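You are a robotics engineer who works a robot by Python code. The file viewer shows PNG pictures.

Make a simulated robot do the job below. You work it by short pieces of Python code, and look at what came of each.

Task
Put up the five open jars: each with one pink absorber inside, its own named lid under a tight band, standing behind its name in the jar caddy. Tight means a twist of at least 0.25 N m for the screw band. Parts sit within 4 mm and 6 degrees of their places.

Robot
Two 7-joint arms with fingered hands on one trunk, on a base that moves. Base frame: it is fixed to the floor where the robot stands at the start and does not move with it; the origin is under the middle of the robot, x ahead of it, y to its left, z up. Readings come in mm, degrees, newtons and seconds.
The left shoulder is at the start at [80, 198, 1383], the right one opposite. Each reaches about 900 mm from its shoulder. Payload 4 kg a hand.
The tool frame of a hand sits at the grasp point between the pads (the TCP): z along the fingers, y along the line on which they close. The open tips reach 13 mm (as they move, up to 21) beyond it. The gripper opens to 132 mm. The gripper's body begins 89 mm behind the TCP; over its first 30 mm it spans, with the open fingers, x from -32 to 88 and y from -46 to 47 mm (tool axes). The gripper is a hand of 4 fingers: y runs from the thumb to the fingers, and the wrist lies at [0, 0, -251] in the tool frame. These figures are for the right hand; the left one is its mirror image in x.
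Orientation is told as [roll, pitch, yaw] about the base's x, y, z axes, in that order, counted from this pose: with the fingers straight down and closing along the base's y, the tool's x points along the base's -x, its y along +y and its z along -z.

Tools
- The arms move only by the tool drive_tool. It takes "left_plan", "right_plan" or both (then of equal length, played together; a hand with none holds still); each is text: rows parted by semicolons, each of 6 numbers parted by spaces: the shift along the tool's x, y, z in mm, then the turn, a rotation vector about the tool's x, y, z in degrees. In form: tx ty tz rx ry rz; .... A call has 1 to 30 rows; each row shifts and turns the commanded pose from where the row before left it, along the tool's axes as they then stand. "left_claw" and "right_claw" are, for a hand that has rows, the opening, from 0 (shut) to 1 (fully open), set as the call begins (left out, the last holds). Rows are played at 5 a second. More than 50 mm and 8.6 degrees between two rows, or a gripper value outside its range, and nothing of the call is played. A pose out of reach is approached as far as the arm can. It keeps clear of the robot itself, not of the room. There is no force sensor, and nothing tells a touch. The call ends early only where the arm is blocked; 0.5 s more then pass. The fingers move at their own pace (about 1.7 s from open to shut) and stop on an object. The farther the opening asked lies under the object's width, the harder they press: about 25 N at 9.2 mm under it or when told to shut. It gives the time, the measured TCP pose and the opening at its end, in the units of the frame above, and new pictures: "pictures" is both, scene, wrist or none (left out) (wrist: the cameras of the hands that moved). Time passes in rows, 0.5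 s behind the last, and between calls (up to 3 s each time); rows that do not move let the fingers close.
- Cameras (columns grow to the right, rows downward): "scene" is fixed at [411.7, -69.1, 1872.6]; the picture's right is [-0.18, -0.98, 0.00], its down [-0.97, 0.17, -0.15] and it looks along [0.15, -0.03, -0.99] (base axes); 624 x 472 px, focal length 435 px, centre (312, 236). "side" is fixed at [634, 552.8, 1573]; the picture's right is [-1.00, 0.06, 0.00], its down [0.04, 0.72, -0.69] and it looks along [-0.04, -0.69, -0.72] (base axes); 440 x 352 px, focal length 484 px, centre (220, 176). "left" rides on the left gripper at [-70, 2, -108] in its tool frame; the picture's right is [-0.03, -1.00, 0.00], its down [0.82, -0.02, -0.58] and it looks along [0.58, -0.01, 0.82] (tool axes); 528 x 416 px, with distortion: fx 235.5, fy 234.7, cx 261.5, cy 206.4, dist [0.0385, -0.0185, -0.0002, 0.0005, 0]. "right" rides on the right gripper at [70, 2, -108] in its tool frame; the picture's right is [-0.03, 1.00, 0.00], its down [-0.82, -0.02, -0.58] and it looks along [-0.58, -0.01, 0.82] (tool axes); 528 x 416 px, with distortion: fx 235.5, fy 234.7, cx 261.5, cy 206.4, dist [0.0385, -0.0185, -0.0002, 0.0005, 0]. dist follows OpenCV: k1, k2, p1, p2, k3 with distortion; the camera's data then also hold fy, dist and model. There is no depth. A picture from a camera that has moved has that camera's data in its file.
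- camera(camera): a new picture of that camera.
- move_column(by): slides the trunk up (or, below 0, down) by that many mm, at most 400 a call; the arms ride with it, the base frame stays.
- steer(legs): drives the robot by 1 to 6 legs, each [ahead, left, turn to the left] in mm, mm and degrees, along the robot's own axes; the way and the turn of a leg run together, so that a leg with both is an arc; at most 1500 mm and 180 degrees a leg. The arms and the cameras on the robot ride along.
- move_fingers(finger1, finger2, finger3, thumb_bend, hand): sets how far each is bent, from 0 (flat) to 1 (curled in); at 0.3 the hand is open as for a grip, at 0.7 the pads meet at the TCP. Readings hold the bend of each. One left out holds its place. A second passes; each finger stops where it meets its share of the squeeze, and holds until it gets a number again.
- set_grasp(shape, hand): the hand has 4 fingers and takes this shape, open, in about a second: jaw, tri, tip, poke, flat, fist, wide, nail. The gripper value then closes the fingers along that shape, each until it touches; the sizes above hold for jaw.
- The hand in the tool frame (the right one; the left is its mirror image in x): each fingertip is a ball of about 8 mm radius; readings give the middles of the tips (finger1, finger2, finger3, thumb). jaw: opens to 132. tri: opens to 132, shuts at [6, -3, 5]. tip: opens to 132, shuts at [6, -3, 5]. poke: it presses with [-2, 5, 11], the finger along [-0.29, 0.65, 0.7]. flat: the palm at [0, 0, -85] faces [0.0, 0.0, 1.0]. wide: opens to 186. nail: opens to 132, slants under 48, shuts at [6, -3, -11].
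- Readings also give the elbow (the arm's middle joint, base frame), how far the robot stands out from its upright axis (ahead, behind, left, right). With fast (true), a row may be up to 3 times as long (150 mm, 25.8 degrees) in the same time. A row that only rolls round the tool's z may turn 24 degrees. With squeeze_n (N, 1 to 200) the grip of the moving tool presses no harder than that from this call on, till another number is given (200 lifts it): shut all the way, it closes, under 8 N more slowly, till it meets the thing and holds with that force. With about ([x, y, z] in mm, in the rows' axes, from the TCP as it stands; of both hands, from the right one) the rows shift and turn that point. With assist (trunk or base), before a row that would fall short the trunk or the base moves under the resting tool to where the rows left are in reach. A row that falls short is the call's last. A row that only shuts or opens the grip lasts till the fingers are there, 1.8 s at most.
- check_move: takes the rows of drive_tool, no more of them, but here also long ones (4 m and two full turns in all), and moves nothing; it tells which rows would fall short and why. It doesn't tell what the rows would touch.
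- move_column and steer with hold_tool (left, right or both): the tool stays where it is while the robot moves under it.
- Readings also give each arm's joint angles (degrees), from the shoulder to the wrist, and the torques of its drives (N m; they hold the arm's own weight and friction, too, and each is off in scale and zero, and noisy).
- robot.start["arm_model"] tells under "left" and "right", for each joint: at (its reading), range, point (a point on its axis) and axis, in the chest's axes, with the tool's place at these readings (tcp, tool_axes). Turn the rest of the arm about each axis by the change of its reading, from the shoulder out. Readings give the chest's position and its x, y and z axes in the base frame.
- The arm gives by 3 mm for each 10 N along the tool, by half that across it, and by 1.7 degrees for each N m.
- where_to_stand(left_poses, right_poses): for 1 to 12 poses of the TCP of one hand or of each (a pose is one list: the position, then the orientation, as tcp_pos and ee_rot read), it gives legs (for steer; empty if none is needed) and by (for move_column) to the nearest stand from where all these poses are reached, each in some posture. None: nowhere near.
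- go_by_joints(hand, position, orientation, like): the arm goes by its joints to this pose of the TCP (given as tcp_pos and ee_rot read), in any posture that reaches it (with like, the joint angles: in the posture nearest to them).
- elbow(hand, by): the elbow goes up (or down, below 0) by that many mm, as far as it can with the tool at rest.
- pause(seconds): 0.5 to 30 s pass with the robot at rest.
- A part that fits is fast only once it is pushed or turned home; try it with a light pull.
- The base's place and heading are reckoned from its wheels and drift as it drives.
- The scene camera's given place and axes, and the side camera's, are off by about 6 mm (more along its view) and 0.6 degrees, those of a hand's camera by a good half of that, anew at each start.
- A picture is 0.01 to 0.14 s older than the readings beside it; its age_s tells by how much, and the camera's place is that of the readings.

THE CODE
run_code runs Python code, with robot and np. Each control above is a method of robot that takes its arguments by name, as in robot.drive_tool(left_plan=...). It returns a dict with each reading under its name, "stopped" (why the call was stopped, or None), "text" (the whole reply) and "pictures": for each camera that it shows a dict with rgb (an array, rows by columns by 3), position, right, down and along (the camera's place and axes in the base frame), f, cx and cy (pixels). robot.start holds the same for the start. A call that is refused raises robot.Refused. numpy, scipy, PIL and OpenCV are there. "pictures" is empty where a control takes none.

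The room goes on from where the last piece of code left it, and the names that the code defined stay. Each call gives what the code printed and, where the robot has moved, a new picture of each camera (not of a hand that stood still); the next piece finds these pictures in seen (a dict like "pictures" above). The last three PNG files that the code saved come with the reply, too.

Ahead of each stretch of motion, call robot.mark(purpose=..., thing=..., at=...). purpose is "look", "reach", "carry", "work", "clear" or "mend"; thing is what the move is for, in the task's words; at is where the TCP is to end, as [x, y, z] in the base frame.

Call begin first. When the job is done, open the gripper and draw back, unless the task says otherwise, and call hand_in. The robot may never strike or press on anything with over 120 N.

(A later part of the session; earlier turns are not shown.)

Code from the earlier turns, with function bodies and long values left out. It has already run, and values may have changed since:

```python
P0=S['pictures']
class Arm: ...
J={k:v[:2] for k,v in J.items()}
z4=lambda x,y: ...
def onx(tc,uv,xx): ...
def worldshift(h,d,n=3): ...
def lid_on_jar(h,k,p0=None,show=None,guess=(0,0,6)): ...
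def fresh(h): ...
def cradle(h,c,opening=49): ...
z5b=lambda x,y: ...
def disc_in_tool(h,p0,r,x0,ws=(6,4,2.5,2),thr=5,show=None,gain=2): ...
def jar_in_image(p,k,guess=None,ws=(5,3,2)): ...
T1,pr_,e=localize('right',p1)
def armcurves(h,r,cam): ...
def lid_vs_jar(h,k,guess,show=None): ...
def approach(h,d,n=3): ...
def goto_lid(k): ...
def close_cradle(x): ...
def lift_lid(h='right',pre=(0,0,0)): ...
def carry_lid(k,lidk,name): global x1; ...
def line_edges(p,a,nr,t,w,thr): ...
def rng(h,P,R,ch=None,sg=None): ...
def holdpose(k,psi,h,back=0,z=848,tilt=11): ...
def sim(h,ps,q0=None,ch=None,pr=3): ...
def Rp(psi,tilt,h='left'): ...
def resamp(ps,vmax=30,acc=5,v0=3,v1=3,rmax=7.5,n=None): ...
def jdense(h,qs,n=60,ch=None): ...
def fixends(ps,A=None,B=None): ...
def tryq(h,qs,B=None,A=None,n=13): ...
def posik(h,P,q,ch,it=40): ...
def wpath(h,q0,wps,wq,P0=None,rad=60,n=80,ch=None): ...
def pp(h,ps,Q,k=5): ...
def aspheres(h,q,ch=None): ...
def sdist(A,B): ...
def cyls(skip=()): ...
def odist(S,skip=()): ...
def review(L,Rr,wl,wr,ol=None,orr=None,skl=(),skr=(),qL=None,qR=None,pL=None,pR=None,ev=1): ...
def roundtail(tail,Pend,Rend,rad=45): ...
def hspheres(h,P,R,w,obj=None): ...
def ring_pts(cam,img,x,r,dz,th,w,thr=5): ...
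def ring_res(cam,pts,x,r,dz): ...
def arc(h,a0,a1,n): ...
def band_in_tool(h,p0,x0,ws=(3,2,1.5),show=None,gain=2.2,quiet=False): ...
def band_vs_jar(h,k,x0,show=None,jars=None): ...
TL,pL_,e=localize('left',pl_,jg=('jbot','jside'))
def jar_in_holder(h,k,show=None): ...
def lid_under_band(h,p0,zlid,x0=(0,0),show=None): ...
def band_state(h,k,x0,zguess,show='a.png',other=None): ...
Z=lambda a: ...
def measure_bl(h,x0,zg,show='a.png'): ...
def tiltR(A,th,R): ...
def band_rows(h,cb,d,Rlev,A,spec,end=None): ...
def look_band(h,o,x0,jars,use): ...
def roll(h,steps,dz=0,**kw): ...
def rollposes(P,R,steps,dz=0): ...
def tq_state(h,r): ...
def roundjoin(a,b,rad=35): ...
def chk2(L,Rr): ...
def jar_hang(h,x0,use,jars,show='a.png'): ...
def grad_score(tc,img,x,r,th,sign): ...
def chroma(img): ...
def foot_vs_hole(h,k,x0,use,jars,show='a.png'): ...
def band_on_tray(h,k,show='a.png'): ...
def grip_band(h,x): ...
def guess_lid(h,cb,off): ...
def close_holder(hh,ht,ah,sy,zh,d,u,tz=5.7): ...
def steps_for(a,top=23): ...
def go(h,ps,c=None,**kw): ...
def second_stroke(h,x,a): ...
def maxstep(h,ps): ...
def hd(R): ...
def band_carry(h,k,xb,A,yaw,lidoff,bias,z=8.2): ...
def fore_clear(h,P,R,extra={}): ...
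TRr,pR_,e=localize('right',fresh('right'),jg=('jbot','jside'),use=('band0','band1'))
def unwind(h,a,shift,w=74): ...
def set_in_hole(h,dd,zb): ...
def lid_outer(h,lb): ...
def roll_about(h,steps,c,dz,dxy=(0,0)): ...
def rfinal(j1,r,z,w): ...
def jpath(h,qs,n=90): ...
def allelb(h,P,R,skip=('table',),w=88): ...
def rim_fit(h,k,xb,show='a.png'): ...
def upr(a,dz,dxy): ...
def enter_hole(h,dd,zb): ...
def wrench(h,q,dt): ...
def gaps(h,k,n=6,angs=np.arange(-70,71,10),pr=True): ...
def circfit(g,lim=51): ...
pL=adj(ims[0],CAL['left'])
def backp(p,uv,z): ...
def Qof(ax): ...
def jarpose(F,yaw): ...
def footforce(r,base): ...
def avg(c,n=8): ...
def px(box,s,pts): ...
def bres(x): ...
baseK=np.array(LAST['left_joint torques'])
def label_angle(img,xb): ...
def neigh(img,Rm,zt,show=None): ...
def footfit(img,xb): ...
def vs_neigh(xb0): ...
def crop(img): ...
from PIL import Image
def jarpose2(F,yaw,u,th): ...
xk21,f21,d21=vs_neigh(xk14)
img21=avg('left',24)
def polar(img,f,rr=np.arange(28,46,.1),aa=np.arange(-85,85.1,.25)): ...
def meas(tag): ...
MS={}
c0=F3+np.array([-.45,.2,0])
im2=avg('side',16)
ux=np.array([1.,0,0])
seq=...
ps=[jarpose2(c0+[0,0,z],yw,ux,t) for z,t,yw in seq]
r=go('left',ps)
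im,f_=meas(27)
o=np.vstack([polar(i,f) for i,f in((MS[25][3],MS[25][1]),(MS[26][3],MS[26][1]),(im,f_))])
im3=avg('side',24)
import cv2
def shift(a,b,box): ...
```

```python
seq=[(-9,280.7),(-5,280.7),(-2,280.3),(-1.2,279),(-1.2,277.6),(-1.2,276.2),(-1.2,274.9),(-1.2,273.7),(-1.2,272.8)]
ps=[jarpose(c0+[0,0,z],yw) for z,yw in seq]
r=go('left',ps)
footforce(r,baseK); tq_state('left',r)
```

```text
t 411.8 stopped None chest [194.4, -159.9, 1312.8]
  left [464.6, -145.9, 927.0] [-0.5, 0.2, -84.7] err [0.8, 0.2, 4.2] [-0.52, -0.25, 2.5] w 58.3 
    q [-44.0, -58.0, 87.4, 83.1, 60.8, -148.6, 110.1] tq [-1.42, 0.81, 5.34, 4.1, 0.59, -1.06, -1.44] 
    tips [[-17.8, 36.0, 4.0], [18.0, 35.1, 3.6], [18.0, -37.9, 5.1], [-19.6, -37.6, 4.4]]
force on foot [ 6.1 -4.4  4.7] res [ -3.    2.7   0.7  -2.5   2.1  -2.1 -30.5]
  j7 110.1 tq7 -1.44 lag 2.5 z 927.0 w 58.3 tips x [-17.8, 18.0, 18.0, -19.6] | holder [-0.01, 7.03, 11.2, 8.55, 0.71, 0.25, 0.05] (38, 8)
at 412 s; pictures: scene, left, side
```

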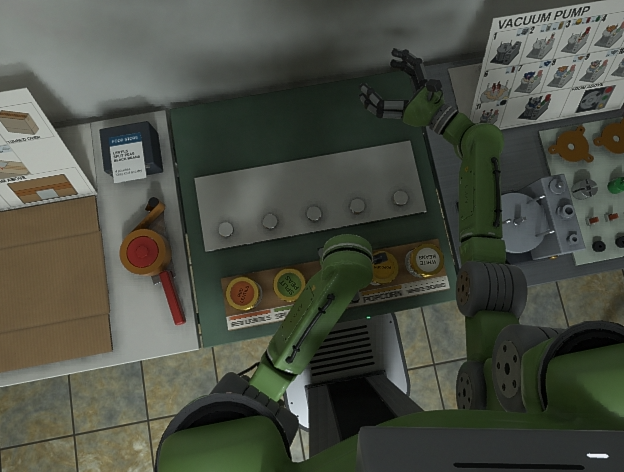

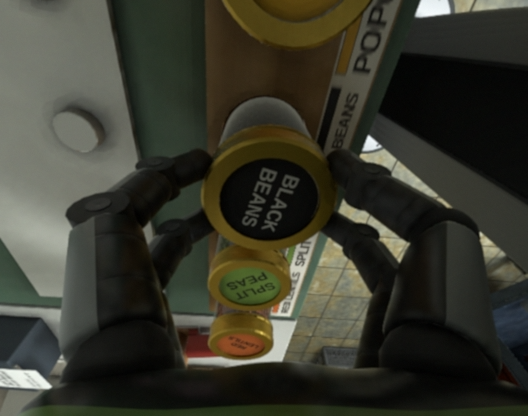

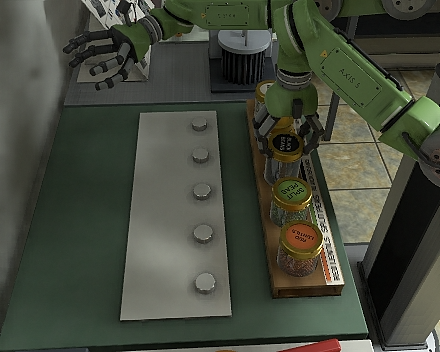

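```python
im,f_=meas(28)
im4=avg('side',24)
print('K lid',shift(im3,im4,(275,135,299,151)),'G lid',shift(im3,im4,(277,181,307,201)),'caddy end',shift(im3,im4,(270,280,345,302)))
Image.fromarray(np.clip(im4[120:230,240:330]*2,0,255).astype(np.uint8)).resize((810,990),Image.LANCZOS).save('c.png')
# stored pictures of the empty caddy
for k,v in list(globals().items()):
    if isinstance(v,dict) and 'rgb' in v and not k.startswith('_'): print(k,np.shape(v['rgb']),np.round(v.get('position',0)))
print(P0.keys())
import glob,os
print([(f,int(os.path.getmtime(f))%100000) for f in sorted(glob.glob('*.png'),key=os.path.getmtime)])
```

```text
left band [ 1.51 -1.32 -2.73 -1.04  0.05] res 0.175 [30, 23, 15]
label 107.5 spacing 209.1 foot [ 0.8 -0.  94.3] foot-centre [-1.03 -0.8 ] top-centre [-1.59 -0.43]
[ 463.21500316 -146.36100085  926.49749792] [ 463.81877906 -146.11365802  922.77458829]
axis down [ 0.33398021 -0.21953281]
K lid (array([-0.16,  0.05], dtype=float32), 0.937) G lid (array([-0.02, -0.01], dtype=float32), 0.997) caddy end (array([-0.02, -0.01], dtype=float32), 0.997)
sd_ (352, 440, 3) [ 631.  550. 1568.]
sc_ (472, 624, 3) [ 412.  -72. 1871.]
pl_ (416, 528, 3) [ 758. -211.  934.]
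pr_ (416, 528, 3) [ 562. -349.  935.]
p0 (416, 528, 3) [ 481. -210. 1039.]
tc (416, 528, 3) [ -70.    5. -107.]
p1 (416, 528, 3) [559. -18. 931.]
tcr (416, 528, 3) [  68.    0. -111.]
pc (472, 624, 3) [ 412.  -72. 1871.]
pband0 (416, 528, 3) [ 773. -294.  932.]
pbandcam (416, 528, 3) [ 772. -292.  936.]
pL_ (416, 528, 3) [ 653. -142.  971.]
pL2 (416, 528, 3) [ 759. -207.  934.]
pl_half (416, 528, 3) [ 757. -211.  936.]
pl_1 (416, 528, 3) [ 757. -211.  936.]
pl_2 (416, 528, 3) [ 756. -210.  936.]
pR_ (416, 528, 3) [ 709. -275.  963.]
pL (416, 528, 3) [ 465. -426. 1038.]
pS (352, 440, 3) [ 634.  553. 1573.]
pS2 (352, 440, 3) [ 631.  550. 1568.]
pC (472, 624, 3) [ 412.  -72. 1871.]
pR0 (416, 528, 3) [795.  -1. 940.]
pR (416, 528, 3) [790.  -4. 939.]
dict_keys(['scene', 'right', 'left', 'side'])
[('now_left.png', 59607), ('now_scene.png', 59611), ('now_side.png', 59613), ('b.png', 61076), ('a.png', 61161), ('c.png', 61185)]
at 412 s; pictures: a.png, c.png
```

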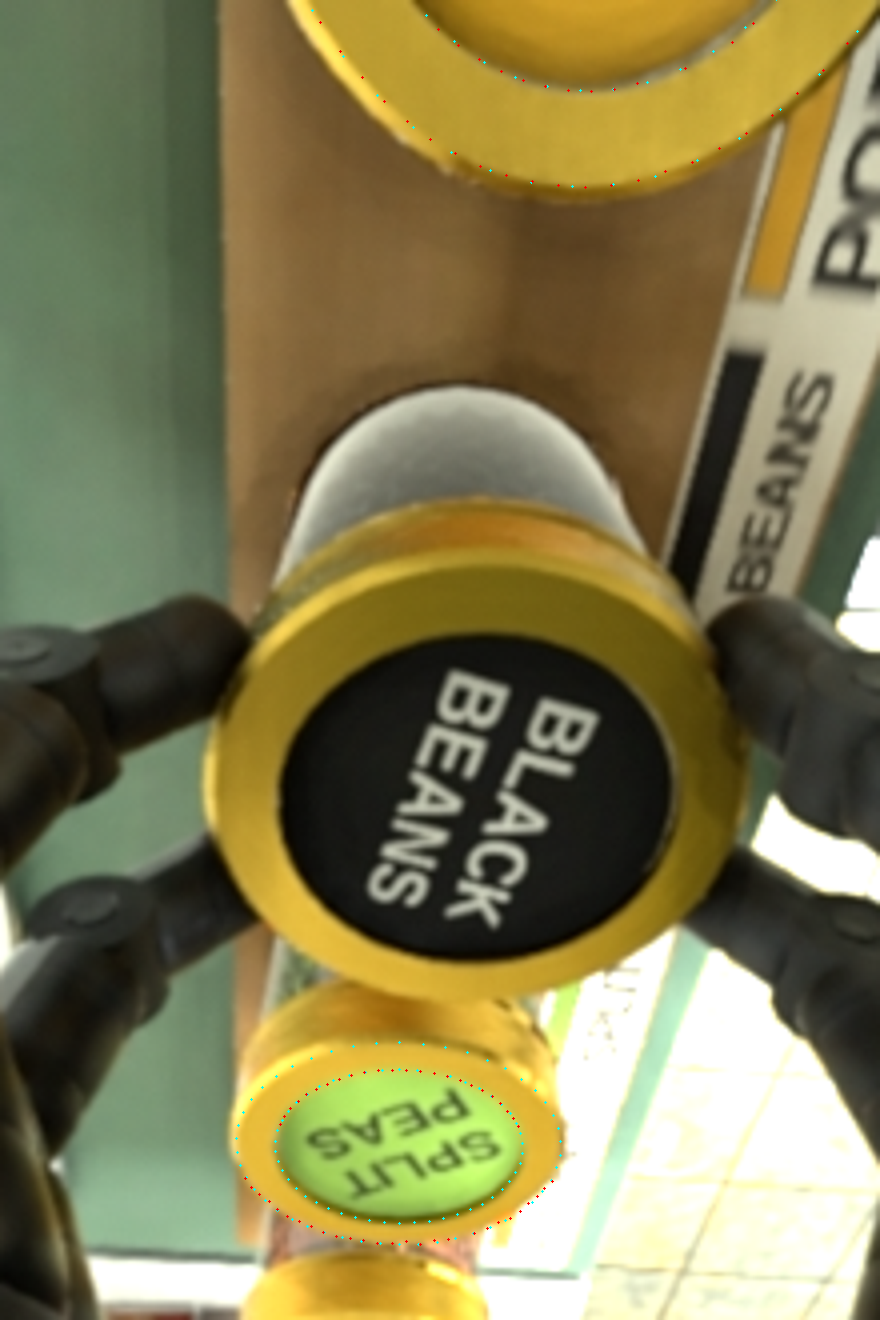

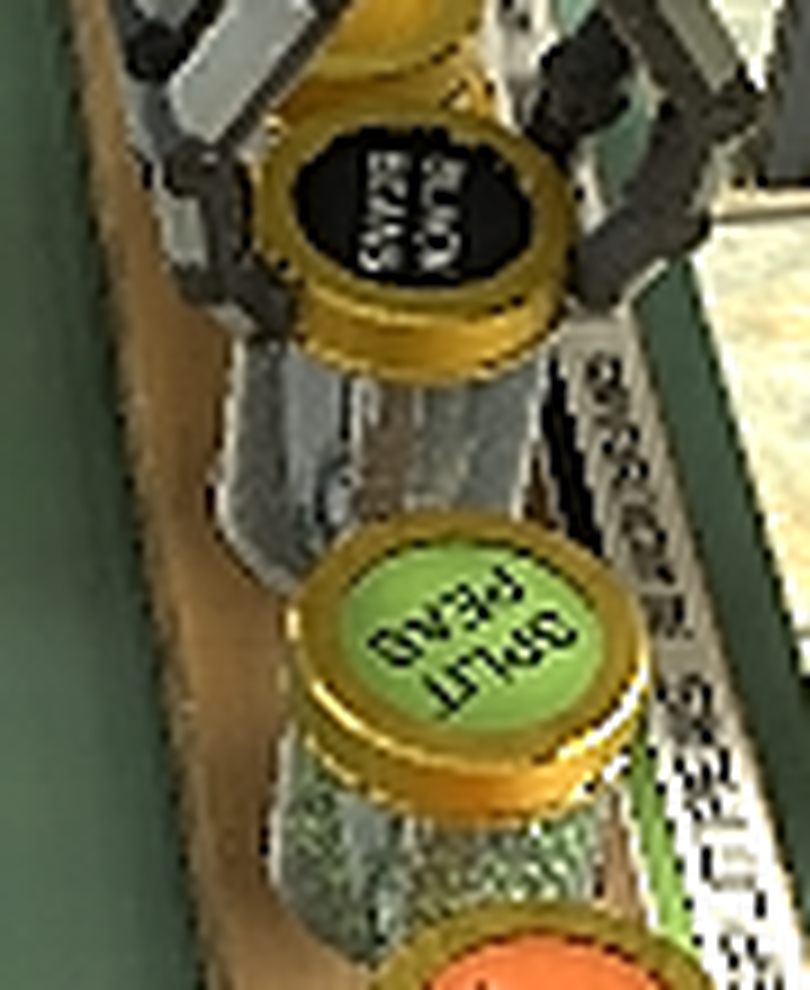

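```python
s=P0['side']['rgb']; Image.fromarray(np.clip(s[90:310,225:360]*2.0,0,255).astype(np.uint8)).resize((810,1320),Image.LANCZOS).save('a.png')
s=P0['scene']['rgb']; Image.fromarray(np.clip(s[150:340,190:460]*2.0,0,255).astype(np.uint8)).resize((1350,950),Image.LANCZOS).save('b.png')
o=np.vstack([np.hstack([pL['rgb'],pL_['rgb']]),np.hstack([pR_['rgb'],pr_['rgb']])]); Image.fromarray(np.clip(o*1.6,0,255).astype(np.uint8)).save('c.png')
print(J)
```

```text
{'G': array([ 844.61907111, -126.20084036]), 'K': array([848.48815869,  76.04675774]), 'R': array([ 835.18250466, -266.83643762]), 'W': array([856.71951353, -25.34189529]), 'Y': array([ 873.71721246, -362.10241768])}
at 412 s; pictures: a.png, b.png, c.png
```

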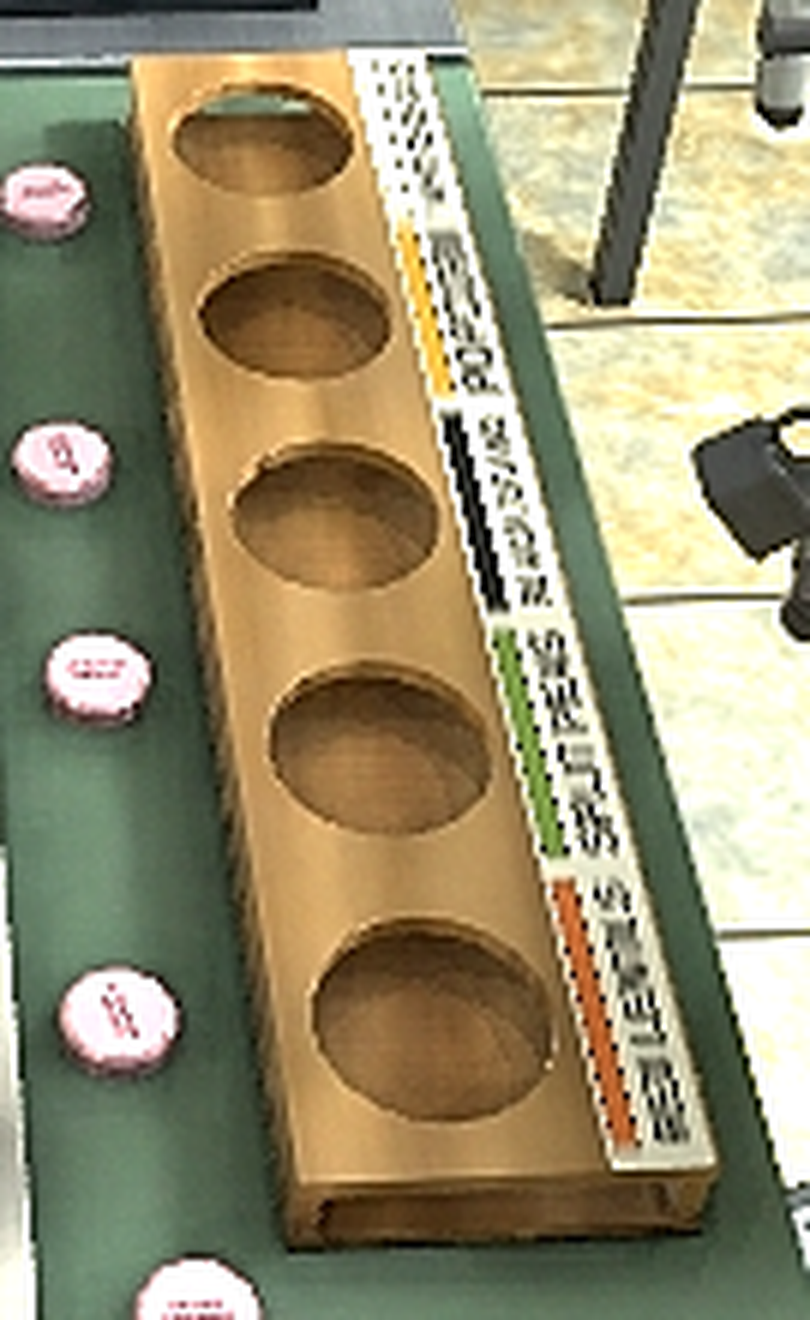

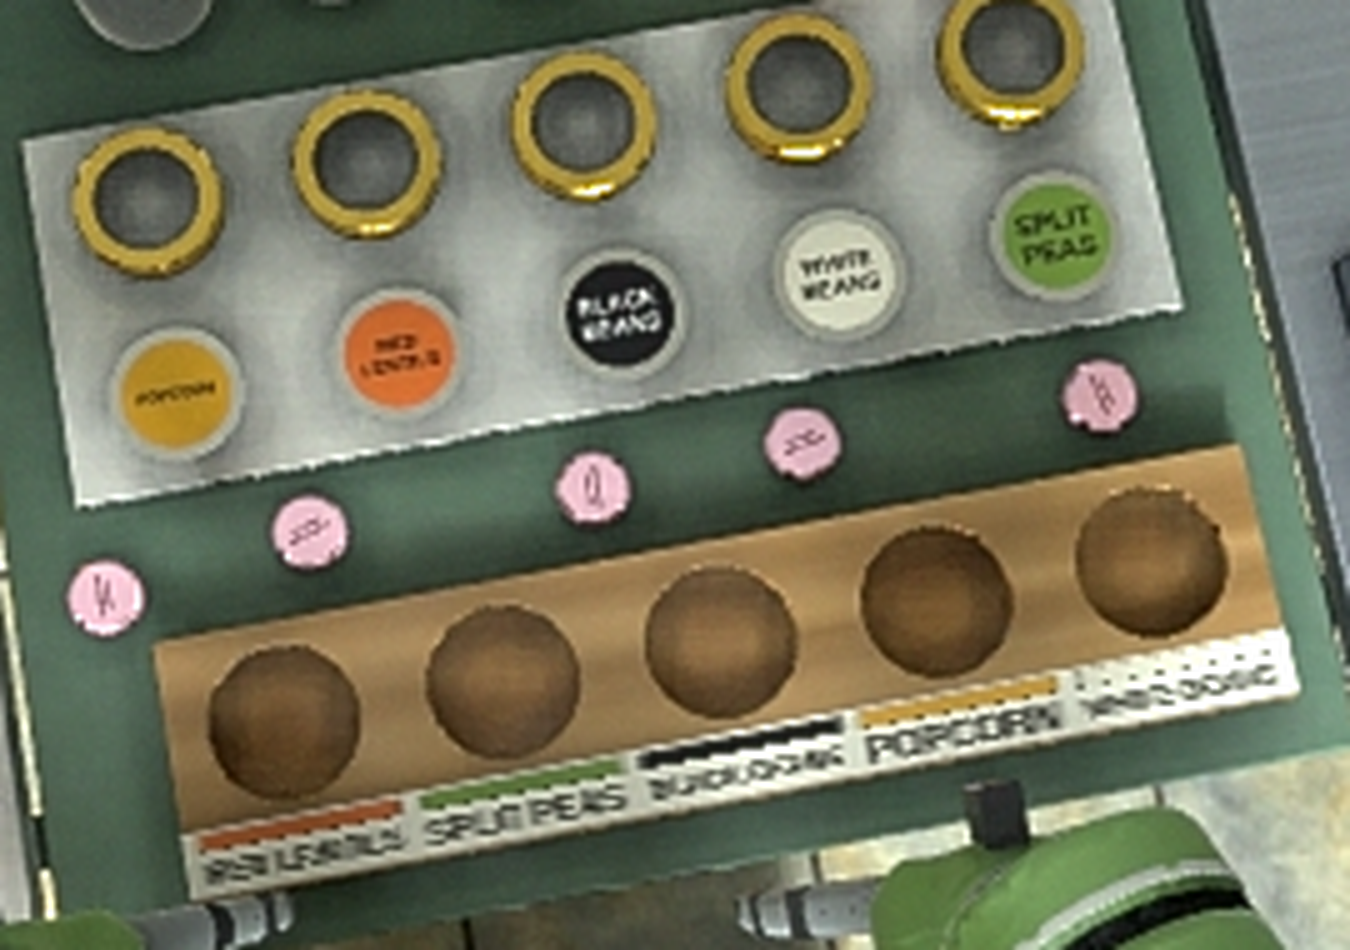

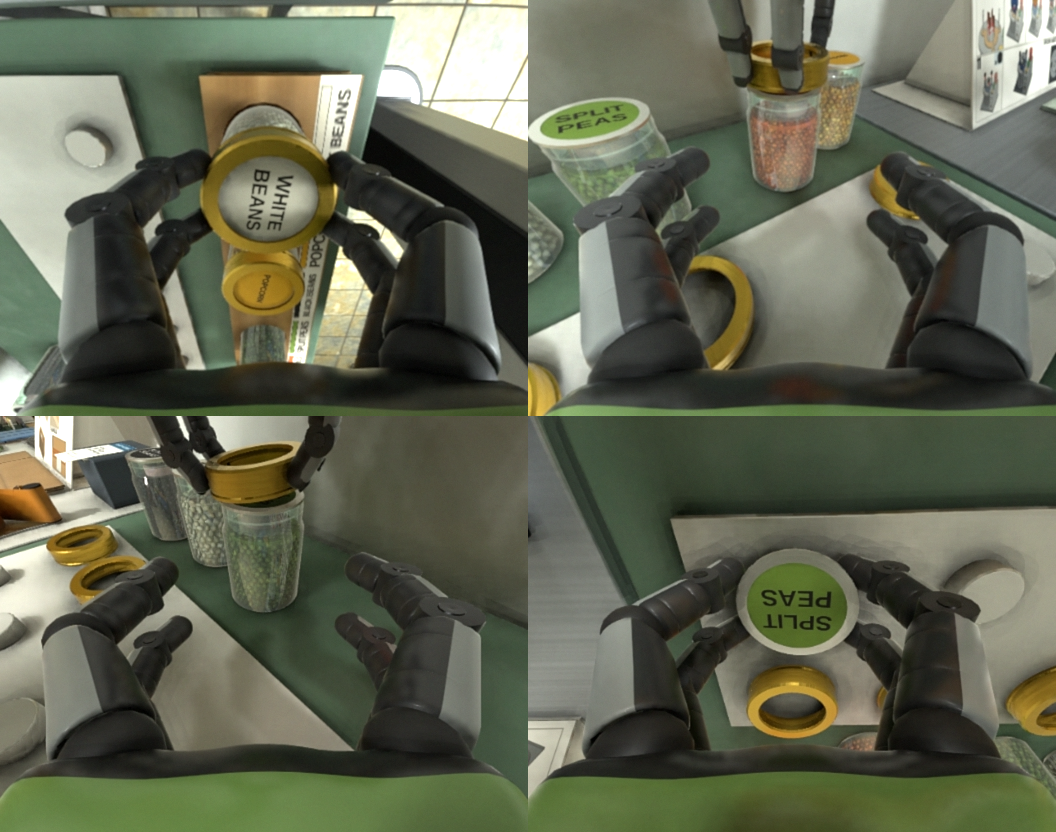

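```python
import linecache
ks=sorted([k for k in linecache.cache if k.startswith('code')],key=lambda s:int(s[4:]))
print(len(ks),ks[:3],ks[-3:])
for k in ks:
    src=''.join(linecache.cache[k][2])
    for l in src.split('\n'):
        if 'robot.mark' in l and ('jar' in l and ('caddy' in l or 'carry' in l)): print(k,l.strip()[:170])
```

```text
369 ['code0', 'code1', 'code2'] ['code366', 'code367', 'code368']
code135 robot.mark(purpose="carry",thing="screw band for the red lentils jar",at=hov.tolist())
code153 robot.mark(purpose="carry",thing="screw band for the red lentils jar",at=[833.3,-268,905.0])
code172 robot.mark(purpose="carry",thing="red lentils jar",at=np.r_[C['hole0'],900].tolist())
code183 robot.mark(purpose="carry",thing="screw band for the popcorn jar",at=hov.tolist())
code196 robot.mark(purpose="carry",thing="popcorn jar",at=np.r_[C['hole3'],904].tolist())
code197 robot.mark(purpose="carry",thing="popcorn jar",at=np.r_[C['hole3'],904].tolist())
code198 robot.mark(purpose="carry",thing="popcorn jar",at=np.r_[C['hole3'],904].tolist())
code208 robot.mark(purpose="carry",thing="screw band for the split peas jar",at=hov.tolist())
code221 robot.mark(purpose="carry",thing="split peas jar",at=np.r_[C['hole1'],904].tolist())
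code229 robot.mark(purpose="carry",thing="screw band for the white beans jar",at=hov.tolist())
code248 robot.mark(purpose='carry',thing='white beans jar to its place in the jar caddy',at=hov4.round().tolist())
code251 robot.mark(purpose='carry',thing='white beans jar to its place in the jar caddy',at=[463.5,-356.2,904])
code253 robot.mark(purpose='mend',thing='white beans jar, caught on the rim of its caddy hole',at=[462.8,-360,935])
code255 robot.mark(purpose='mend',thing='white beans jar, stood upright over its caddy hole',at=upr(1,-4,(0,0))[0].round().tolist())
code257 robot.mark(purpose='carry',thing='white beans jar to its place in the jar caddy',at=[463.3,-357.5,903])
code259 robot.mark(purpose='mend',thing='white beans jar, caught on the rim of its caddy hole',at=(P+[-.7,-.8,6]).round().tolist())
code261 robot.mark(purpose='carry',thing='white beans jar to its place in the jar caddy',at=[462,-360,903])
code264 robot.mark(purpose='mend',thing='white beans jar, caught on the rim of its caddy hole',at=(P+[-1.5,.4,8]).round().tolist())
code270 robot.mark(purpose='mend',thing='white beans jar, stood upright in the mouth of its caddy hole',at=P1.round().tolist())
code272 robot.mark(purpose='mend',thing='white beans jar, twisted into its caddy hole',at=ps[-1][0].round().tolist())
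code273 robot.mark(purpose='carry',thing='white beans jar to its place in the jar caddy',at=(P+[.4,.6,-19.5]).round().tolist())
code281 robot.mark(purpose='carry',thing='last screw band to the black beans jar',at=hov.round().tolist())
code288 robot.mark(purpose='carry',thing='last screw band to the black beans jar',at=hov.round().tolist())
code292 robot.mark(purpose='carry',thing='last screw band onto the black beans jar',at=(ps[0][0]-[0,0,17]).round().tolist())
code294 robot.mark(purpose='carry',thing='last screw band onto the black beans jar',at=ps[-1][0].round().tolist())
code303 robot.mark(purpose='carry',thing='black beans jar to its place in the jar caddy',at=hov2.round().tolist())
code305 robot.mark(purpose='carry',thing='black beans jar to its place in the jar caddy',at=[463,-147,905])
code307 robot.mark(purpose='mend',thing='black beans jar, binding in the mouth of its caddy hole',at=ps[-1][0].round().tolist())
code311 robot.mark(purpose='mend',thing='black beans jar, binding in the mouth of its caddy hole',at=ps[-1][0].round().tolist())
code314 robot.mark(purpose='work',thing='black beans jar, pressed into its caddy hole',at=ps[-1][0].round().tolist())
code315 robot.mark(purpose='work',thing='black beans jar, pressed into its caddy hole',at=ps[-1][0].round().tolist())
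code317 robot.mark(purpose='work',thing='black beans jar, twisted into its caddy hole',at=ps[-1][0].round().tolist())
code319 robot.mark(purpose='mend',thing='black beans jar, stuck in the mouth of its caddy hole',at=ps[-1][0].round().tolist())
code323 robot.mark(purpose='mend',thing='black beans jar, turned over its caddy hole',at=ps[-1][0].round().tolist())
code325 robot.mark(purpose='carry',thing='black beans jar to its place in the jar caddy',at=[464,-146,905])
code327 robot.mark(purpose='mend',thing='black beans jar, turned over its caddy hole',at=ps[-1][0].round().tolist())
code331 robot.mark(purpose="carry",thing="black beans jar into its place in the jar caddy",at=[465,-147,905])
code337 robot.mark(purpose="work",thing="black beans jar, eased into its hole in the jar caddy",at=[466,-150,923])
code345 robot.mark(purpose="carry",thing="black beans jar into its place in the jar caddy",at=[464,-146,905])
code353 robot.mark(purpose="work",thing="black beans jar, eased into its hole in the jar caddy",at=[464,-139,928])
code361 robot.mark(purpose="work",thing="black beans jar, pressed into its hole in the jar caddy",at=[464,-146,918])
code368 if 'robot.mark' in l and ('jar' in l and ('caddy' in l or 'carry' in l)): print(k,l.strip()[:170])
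at 412 s; pictures: none, as the robot has not moved
```

```python
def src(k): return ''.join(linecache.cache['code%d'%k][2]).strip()
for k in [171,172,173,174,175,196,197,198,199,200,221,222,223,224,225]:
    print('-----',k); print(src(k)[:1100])
```

```text
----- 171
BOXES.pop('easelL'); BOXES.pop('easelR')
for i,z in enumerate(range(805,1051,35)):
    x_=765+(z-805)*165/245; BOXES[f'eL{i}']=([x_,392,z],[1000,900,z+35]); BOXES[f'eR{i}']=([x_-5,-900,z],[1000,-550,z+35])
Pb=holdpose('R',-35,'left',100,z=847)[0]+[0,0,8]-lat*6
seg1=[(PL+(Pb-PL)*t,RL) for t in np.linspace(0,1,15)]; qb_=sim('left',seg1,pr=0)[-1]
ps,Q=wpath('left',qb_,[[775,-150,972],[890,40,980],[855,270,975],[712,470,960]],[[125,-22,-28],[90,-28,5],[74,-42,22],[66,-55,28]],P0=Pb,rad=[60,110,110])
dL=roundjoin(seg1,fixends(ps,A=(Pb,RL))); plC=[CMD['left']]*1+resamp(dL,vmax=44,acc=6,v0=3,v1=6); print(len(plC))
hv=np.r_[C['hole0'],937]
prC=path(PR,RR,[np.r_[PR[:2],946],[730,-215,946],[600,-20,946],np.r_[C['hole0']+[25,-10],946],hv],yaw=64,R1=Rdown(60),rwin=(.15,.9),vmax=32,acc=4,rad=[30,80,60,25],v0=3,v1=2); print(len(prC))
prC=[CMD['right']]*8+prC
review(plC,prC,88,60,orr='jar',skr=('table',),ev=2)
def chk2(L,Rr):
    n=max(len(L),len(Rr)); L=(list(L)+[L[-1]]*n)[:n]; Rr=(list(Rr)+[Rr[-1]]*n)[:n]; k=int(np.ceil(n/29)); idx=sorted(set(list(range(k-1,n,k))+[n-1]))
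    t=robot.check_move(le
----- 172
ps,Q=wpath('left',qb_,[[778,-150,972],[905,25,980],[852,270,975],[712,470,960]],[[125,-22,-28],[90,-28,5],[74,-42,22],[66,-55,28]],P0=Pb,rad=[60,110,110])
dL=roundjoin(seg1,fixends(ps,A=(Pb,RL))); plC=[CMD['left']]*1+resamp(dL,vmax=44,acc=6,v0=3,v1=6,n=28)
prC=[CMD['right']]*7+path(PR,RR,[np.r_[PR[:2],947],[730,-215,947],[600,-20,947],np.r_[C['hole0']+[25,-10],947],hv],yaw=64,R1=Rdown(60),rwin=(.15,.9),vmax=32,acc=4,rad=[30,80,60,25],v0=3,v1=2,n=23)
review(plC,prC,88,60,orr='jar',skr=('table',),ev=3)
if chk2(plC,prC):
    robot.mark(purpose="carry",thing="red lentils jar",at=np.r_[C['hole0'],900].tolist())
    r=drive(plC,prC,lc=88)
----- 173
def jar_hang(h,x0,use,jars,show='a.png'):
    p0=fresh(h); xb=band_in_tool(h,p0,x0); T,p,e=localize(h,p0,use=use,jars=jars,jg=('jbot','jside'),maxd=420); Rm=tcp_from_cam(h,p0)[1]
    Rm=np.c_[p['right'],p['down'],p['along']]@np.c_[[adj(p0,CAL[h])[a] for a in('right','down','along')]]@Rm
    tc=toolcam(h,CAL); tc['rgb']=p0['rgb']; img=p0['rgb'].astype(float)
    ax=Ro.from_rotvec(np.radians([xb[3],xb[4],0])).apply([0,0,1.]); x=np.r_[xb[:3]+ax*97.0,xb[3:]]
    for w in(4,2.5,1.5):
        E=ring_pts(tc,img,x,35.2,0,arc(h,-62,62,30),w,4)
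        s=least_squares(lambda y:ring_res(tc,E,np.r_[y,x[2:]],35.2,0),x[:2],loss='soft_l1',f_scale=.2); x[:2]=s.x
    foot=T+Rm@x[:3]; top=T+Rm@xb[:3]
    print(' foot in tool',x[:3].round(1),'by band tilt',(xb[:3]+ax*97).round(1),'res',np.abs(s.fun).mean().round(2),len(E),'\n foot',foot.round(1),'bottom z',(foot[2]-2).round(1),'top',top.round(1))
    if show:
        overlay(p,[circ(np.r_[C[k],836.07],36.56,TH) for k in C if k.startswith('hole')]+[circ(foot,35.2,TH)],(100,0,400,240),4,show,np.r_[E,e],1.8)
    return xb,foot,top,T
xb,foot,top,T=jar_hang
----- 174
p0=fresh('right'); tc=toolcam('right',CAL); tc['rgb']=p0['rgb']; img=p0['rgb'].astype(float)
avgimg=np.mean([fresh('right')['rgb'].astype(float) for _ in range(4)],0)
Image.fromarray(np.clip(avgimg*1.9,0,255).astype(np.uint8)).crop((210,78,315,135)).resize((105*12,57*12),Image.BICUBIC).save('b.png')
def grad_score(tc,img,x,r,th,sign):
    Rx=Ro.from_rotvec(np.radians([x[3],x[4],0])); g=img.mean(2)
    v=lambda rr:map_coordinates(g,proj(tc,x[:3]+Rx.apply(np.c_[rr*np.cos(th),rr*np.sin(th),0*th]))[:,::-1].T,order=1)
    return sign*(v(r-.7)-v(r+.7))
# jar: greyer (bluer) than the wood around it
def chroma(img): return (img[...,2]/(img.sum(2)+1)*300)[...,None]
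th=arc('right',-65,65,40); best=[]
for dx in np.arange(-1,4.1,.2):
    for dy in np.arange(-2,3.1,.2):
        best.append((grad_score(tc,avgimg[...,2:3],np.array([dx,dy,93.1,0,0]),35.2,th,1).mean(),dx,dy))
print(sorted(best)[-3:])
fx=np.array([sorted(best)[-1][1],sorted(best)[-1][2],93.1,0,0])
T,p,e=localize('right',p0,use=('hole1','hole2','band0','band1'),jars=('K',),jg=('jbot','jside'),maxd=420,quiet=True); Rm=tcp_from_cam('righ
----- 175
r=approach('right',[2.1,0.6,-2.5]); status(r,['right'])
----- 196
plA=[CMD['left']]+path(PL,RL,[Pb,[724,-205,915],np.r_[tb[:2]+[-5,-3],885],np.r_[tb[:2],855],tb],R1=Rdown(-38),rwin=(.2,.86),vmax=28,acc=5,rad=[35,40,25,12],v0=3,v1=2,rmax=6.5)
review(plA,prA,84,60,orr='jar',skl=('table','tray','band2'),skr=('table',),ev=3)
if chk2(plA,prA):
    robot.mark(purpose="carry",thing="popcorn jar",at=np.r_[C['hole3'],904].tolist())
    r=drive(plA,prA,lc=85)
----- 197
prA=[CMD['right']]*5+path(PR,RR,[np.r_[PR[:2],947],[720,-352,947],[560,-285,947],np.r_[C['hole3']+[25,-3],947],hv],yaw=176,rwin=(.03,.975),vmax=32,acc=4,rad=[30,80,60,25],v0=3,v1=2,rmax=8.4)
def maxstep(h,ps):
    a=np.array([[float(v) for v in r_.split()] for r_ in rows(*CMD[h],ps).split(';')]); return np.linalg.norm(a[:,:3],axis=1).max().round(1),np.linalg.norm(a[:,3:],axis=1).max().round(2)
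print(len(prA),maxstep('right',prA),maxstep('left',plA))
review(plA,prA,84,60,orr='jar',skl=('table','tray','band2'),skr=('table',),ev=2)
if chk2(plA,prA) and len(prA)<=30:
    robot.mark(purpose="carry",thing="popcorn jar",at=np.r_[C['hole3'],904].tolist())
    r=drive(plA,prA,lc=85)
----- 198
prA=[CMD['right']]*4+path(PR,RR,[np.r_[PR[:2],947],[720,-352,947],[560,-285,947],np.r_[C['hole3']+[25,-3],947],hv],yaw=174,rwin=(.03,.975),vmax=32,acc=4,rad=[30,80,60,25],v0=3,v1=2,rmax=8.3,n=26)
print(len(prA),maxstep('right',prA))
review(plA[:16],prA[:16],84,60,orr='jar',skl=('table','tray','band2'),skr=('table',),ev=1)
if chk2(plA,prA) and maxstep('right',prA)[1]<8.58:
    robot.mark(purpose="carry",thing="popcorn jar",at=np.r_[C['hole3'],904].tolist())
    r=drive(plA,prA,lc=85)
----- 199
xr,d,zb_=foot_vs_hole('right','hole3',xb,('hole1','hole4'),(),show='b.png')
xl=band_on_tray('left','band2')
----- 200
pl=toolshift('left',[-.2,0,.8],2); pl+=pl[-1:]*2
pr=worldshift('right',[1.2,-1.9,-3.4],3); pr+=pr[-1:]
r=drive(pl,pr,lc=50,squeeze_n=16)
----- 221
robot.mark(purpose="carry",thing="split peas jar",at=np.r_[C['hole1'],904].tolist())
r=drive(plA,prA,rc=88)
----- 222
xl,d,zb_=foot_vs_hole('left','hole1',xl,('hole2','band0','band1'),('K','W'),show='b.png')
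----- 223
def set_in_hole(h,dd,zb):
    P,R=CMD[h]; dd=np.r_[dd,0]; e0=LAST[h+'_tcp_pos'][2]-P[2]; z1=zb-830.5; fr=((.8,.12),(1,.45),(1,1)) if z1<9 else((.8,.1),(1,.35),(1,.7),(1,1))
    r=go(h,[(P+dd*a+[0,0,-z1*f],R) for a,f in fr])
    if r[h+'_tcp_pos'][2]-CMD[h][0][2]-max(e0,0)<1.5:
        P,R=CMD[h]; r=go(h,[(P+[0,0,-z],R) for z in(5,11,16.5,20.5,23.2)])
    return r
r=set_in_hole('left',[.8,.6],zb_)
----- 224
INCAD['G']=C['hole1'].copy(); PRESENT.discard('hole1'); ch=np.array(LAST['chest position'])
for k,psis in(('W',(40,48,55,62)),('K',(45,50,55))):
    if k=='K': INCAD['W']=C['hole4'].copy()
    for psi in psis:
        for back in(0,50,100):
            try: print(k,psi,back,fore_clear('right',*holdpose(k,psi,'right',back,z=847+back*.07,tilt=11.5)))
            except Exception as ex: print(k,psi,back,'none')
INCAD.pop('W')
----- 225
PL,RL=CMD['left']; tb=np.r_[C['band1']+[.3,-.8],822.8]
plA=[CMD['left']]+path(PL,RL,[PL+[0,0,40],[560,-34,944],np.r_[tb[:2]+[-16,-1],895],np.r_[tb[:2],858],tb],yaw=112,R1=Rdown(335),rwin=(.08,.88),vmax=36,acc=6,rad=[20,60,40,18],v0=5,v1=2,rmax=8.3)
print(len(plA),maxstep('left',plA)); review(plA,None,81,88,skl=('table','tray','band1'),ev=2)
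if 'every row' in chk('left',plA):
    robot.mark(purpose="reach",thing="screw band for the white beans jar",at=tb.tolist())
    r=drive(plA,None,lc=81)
at 412 s; pictures: none, as the robot has not moved
```

```python
robot.mark(purpose="mend",thing="black beans jar, stuck in the mouth of its hole: ease it up",at=[464,-146,929.5])
seq=[(0,274.5),(1.5,276.2),(3.2,277.2),(4.8,277.6),(5.8,277.6)]
ps=[jarpose(c0+[0,0,z],yw) for z,yw in seq]
r=go('left',ps)
footforce(r,baseK); tq_state('left',r)
```

```text
t 413.0 stopped None chest [195.5, -159.1, 1310.5]
  left [464.8, -146.2, 927.2] [-0.6, 0.2, -82.3] err [0.8, -0.2, -2.6] [-0.52, -0.18, 0.1] w 58.2 
    q [-43.7, -59.0, 88.5, 82.8, 60.7, -148.1, 111.9] tq [0.42, 4.45, 10.52, 8.89, -0.27, -0.72, -0.41] 
    tips [[-17.8, 36.0, 4.0], [17.4, 36.3, 4.7], [18.0, -37.9, 5.1], [-18.7, -37.7, 3.7]]
force on foot [ 0.6 -2.1 -3.7] res [-0.1  0.2 -0.2  0.1  0.3 -0.2 -4. ]
  j7 111.9 tq7 -0.41 lag 0.1 z 927.2 w 58.2 tips x [-17.8, 17.4, 18.0, -18.7] | holder [0.09, 6.74, 11.34, 8.99, 0.71, 0.24, 0.06] (38, 8)
at 413 s; pictures: scene, side
```

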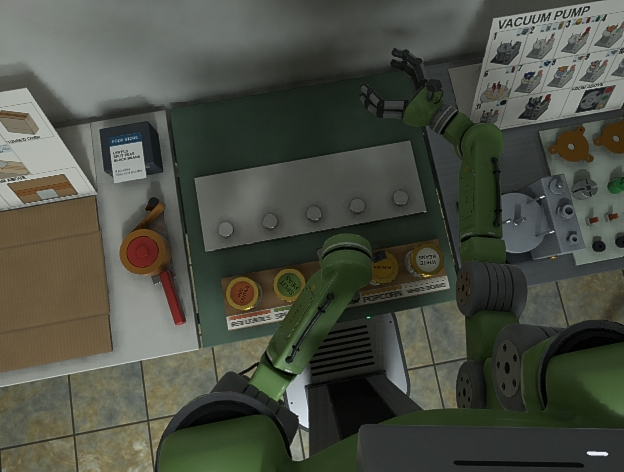

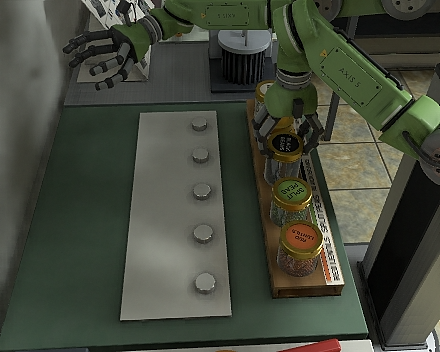

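```python
seq=[(6.8,278.1),(7.8,278.4)]
ps=[jarpose(c0+[0,0.4,z],yw) for z,yw in seq]
r=go('left',ps)
footforce(r,baseK); tq_state('left',r)
```

```text
t 413.6 stopped None chest [195.3, -158.7, 1310.8]
  left [462.7, -145.3, 930.9] [-0.5, 0.0, -81.8] err [-1.3, 0.3, -0.9] [-0.7, -0.31, -0.2] w 58.3 
    q [-43.7, -59.6, 89.2, 83.0, 60.8, -148.2, 112.5] tq [0.12, 3.57, 9.77, 7.43, 0.23, -0.47, -0.27] 
    tips [[-18.3, 36.1, 5.2], [17.4, 36.3, 4.7], [18.0, -37.9, 5.1], [-18.7, -37.7, 3.7]]
force on foot [ 2.5 -1.8 -1.6] res [ 0.1  0.6  1.  -1.5  0.2 -0.2 -0.8]
  j7 112.5 tq7 -0.27 lag -0.2 z 930.9 w 58.3 tips x [-18.3, 17.4, 18.0, -18.7] | holder [-0.02, 7.36, 11.19, 8.41, 0.74, 0.27, 0.03] (38, 8)
at 414 s; pictures: scene, left, side
```

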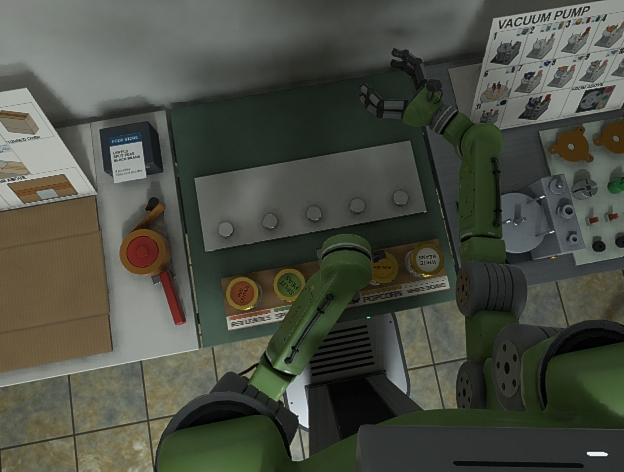

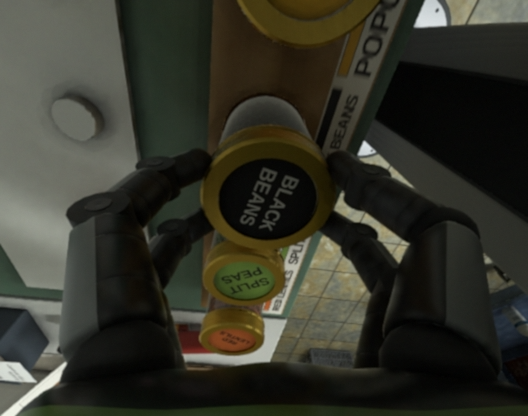

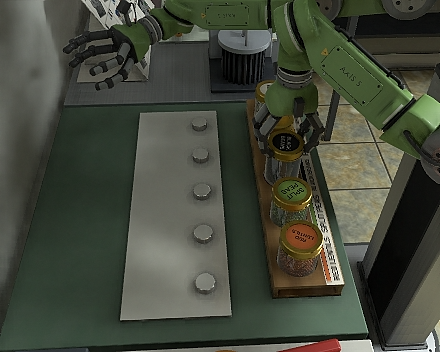

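```python
im,f_=meas(30)
o=np.vstack([polar(i,f) for i,f in((img21,f21),(MS[28][3],MS[28][1]),(im,f_))])
Image.fromarray(np.clip(o*2.4,0,255).astype(np.uint8)).resize((1362,810),Image.LANCZOS).save('b.png')
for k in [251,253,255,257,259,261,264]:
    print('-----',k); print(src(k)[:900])
```

```text
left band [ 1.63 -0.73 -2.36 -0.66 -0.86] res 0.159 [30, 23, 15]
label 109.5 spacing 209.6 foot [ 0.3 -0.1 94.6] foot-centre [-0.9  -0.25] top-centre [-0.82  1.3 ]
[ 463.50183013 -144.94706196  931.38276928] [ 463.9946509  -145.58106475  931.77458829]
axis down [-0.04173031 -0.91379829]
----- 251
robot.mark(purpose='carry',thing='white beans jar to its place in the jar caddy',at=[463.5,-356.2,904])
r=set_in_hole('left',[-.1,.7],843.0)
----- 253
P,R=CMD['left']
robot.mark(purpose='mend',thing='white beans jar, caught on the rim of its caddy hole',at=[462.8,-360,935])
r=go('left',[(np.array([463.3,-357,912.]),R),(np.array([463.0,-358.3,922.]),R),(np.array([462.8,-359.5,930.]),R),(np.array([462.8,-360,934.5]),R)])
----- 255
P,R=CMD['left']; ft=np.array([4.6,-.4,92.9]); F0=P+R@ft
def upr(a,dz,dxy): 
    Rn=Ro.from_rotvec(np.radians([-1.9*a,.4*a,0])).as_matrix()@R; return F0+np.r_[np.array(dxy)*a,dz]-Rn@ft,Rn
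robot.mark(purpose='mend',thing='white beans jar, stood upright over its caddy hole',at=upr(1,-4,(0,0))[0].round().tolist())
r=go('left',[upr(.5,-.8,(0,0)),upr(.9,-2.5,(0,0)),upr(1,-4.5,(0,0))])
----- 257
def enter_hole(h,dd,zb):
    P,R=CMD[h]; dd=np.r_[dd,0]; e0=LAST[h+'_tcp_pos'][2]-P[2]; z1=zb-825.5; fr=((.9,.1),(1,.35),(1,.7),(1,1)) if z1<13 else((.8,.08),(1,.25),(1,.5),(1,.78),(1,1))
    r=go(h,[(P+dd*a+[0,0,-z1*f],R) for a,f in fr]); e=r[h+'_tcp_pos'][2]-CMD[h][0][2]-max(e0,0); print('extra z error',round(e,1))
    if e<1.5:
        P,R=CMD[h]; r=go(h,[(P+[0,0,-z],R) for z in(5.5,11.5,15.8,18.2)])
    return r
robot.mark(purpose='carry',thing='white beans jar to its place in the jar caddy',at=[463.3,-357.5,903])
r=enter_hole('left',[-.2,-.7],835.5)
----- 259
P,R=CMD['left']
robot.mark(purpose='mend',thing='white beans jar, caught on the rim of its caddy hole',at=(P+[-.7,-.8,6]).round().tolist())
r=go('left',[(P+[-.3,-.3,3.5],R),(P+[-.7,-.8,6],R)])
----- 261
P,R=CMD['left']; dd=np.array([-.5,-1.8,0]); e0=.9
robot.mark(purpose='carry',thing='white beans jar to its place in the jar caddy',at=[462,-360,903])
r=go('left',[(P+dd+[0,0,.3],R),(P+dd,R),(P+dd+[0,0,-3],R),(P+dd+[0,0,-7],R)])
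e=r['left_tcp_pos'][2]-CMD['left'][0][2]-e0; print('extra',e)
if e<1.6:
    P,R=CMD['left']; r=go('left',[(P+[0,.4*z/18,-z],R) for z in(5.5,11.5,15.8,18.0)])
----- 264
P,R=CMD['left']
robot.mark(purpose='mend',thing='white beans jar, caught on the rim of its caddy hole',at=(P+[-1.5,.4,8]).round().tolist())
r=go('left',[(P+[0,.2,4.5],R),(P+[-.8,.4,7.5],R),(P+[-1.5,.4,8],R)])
at 414 s; pictures: a.png, b.png
```

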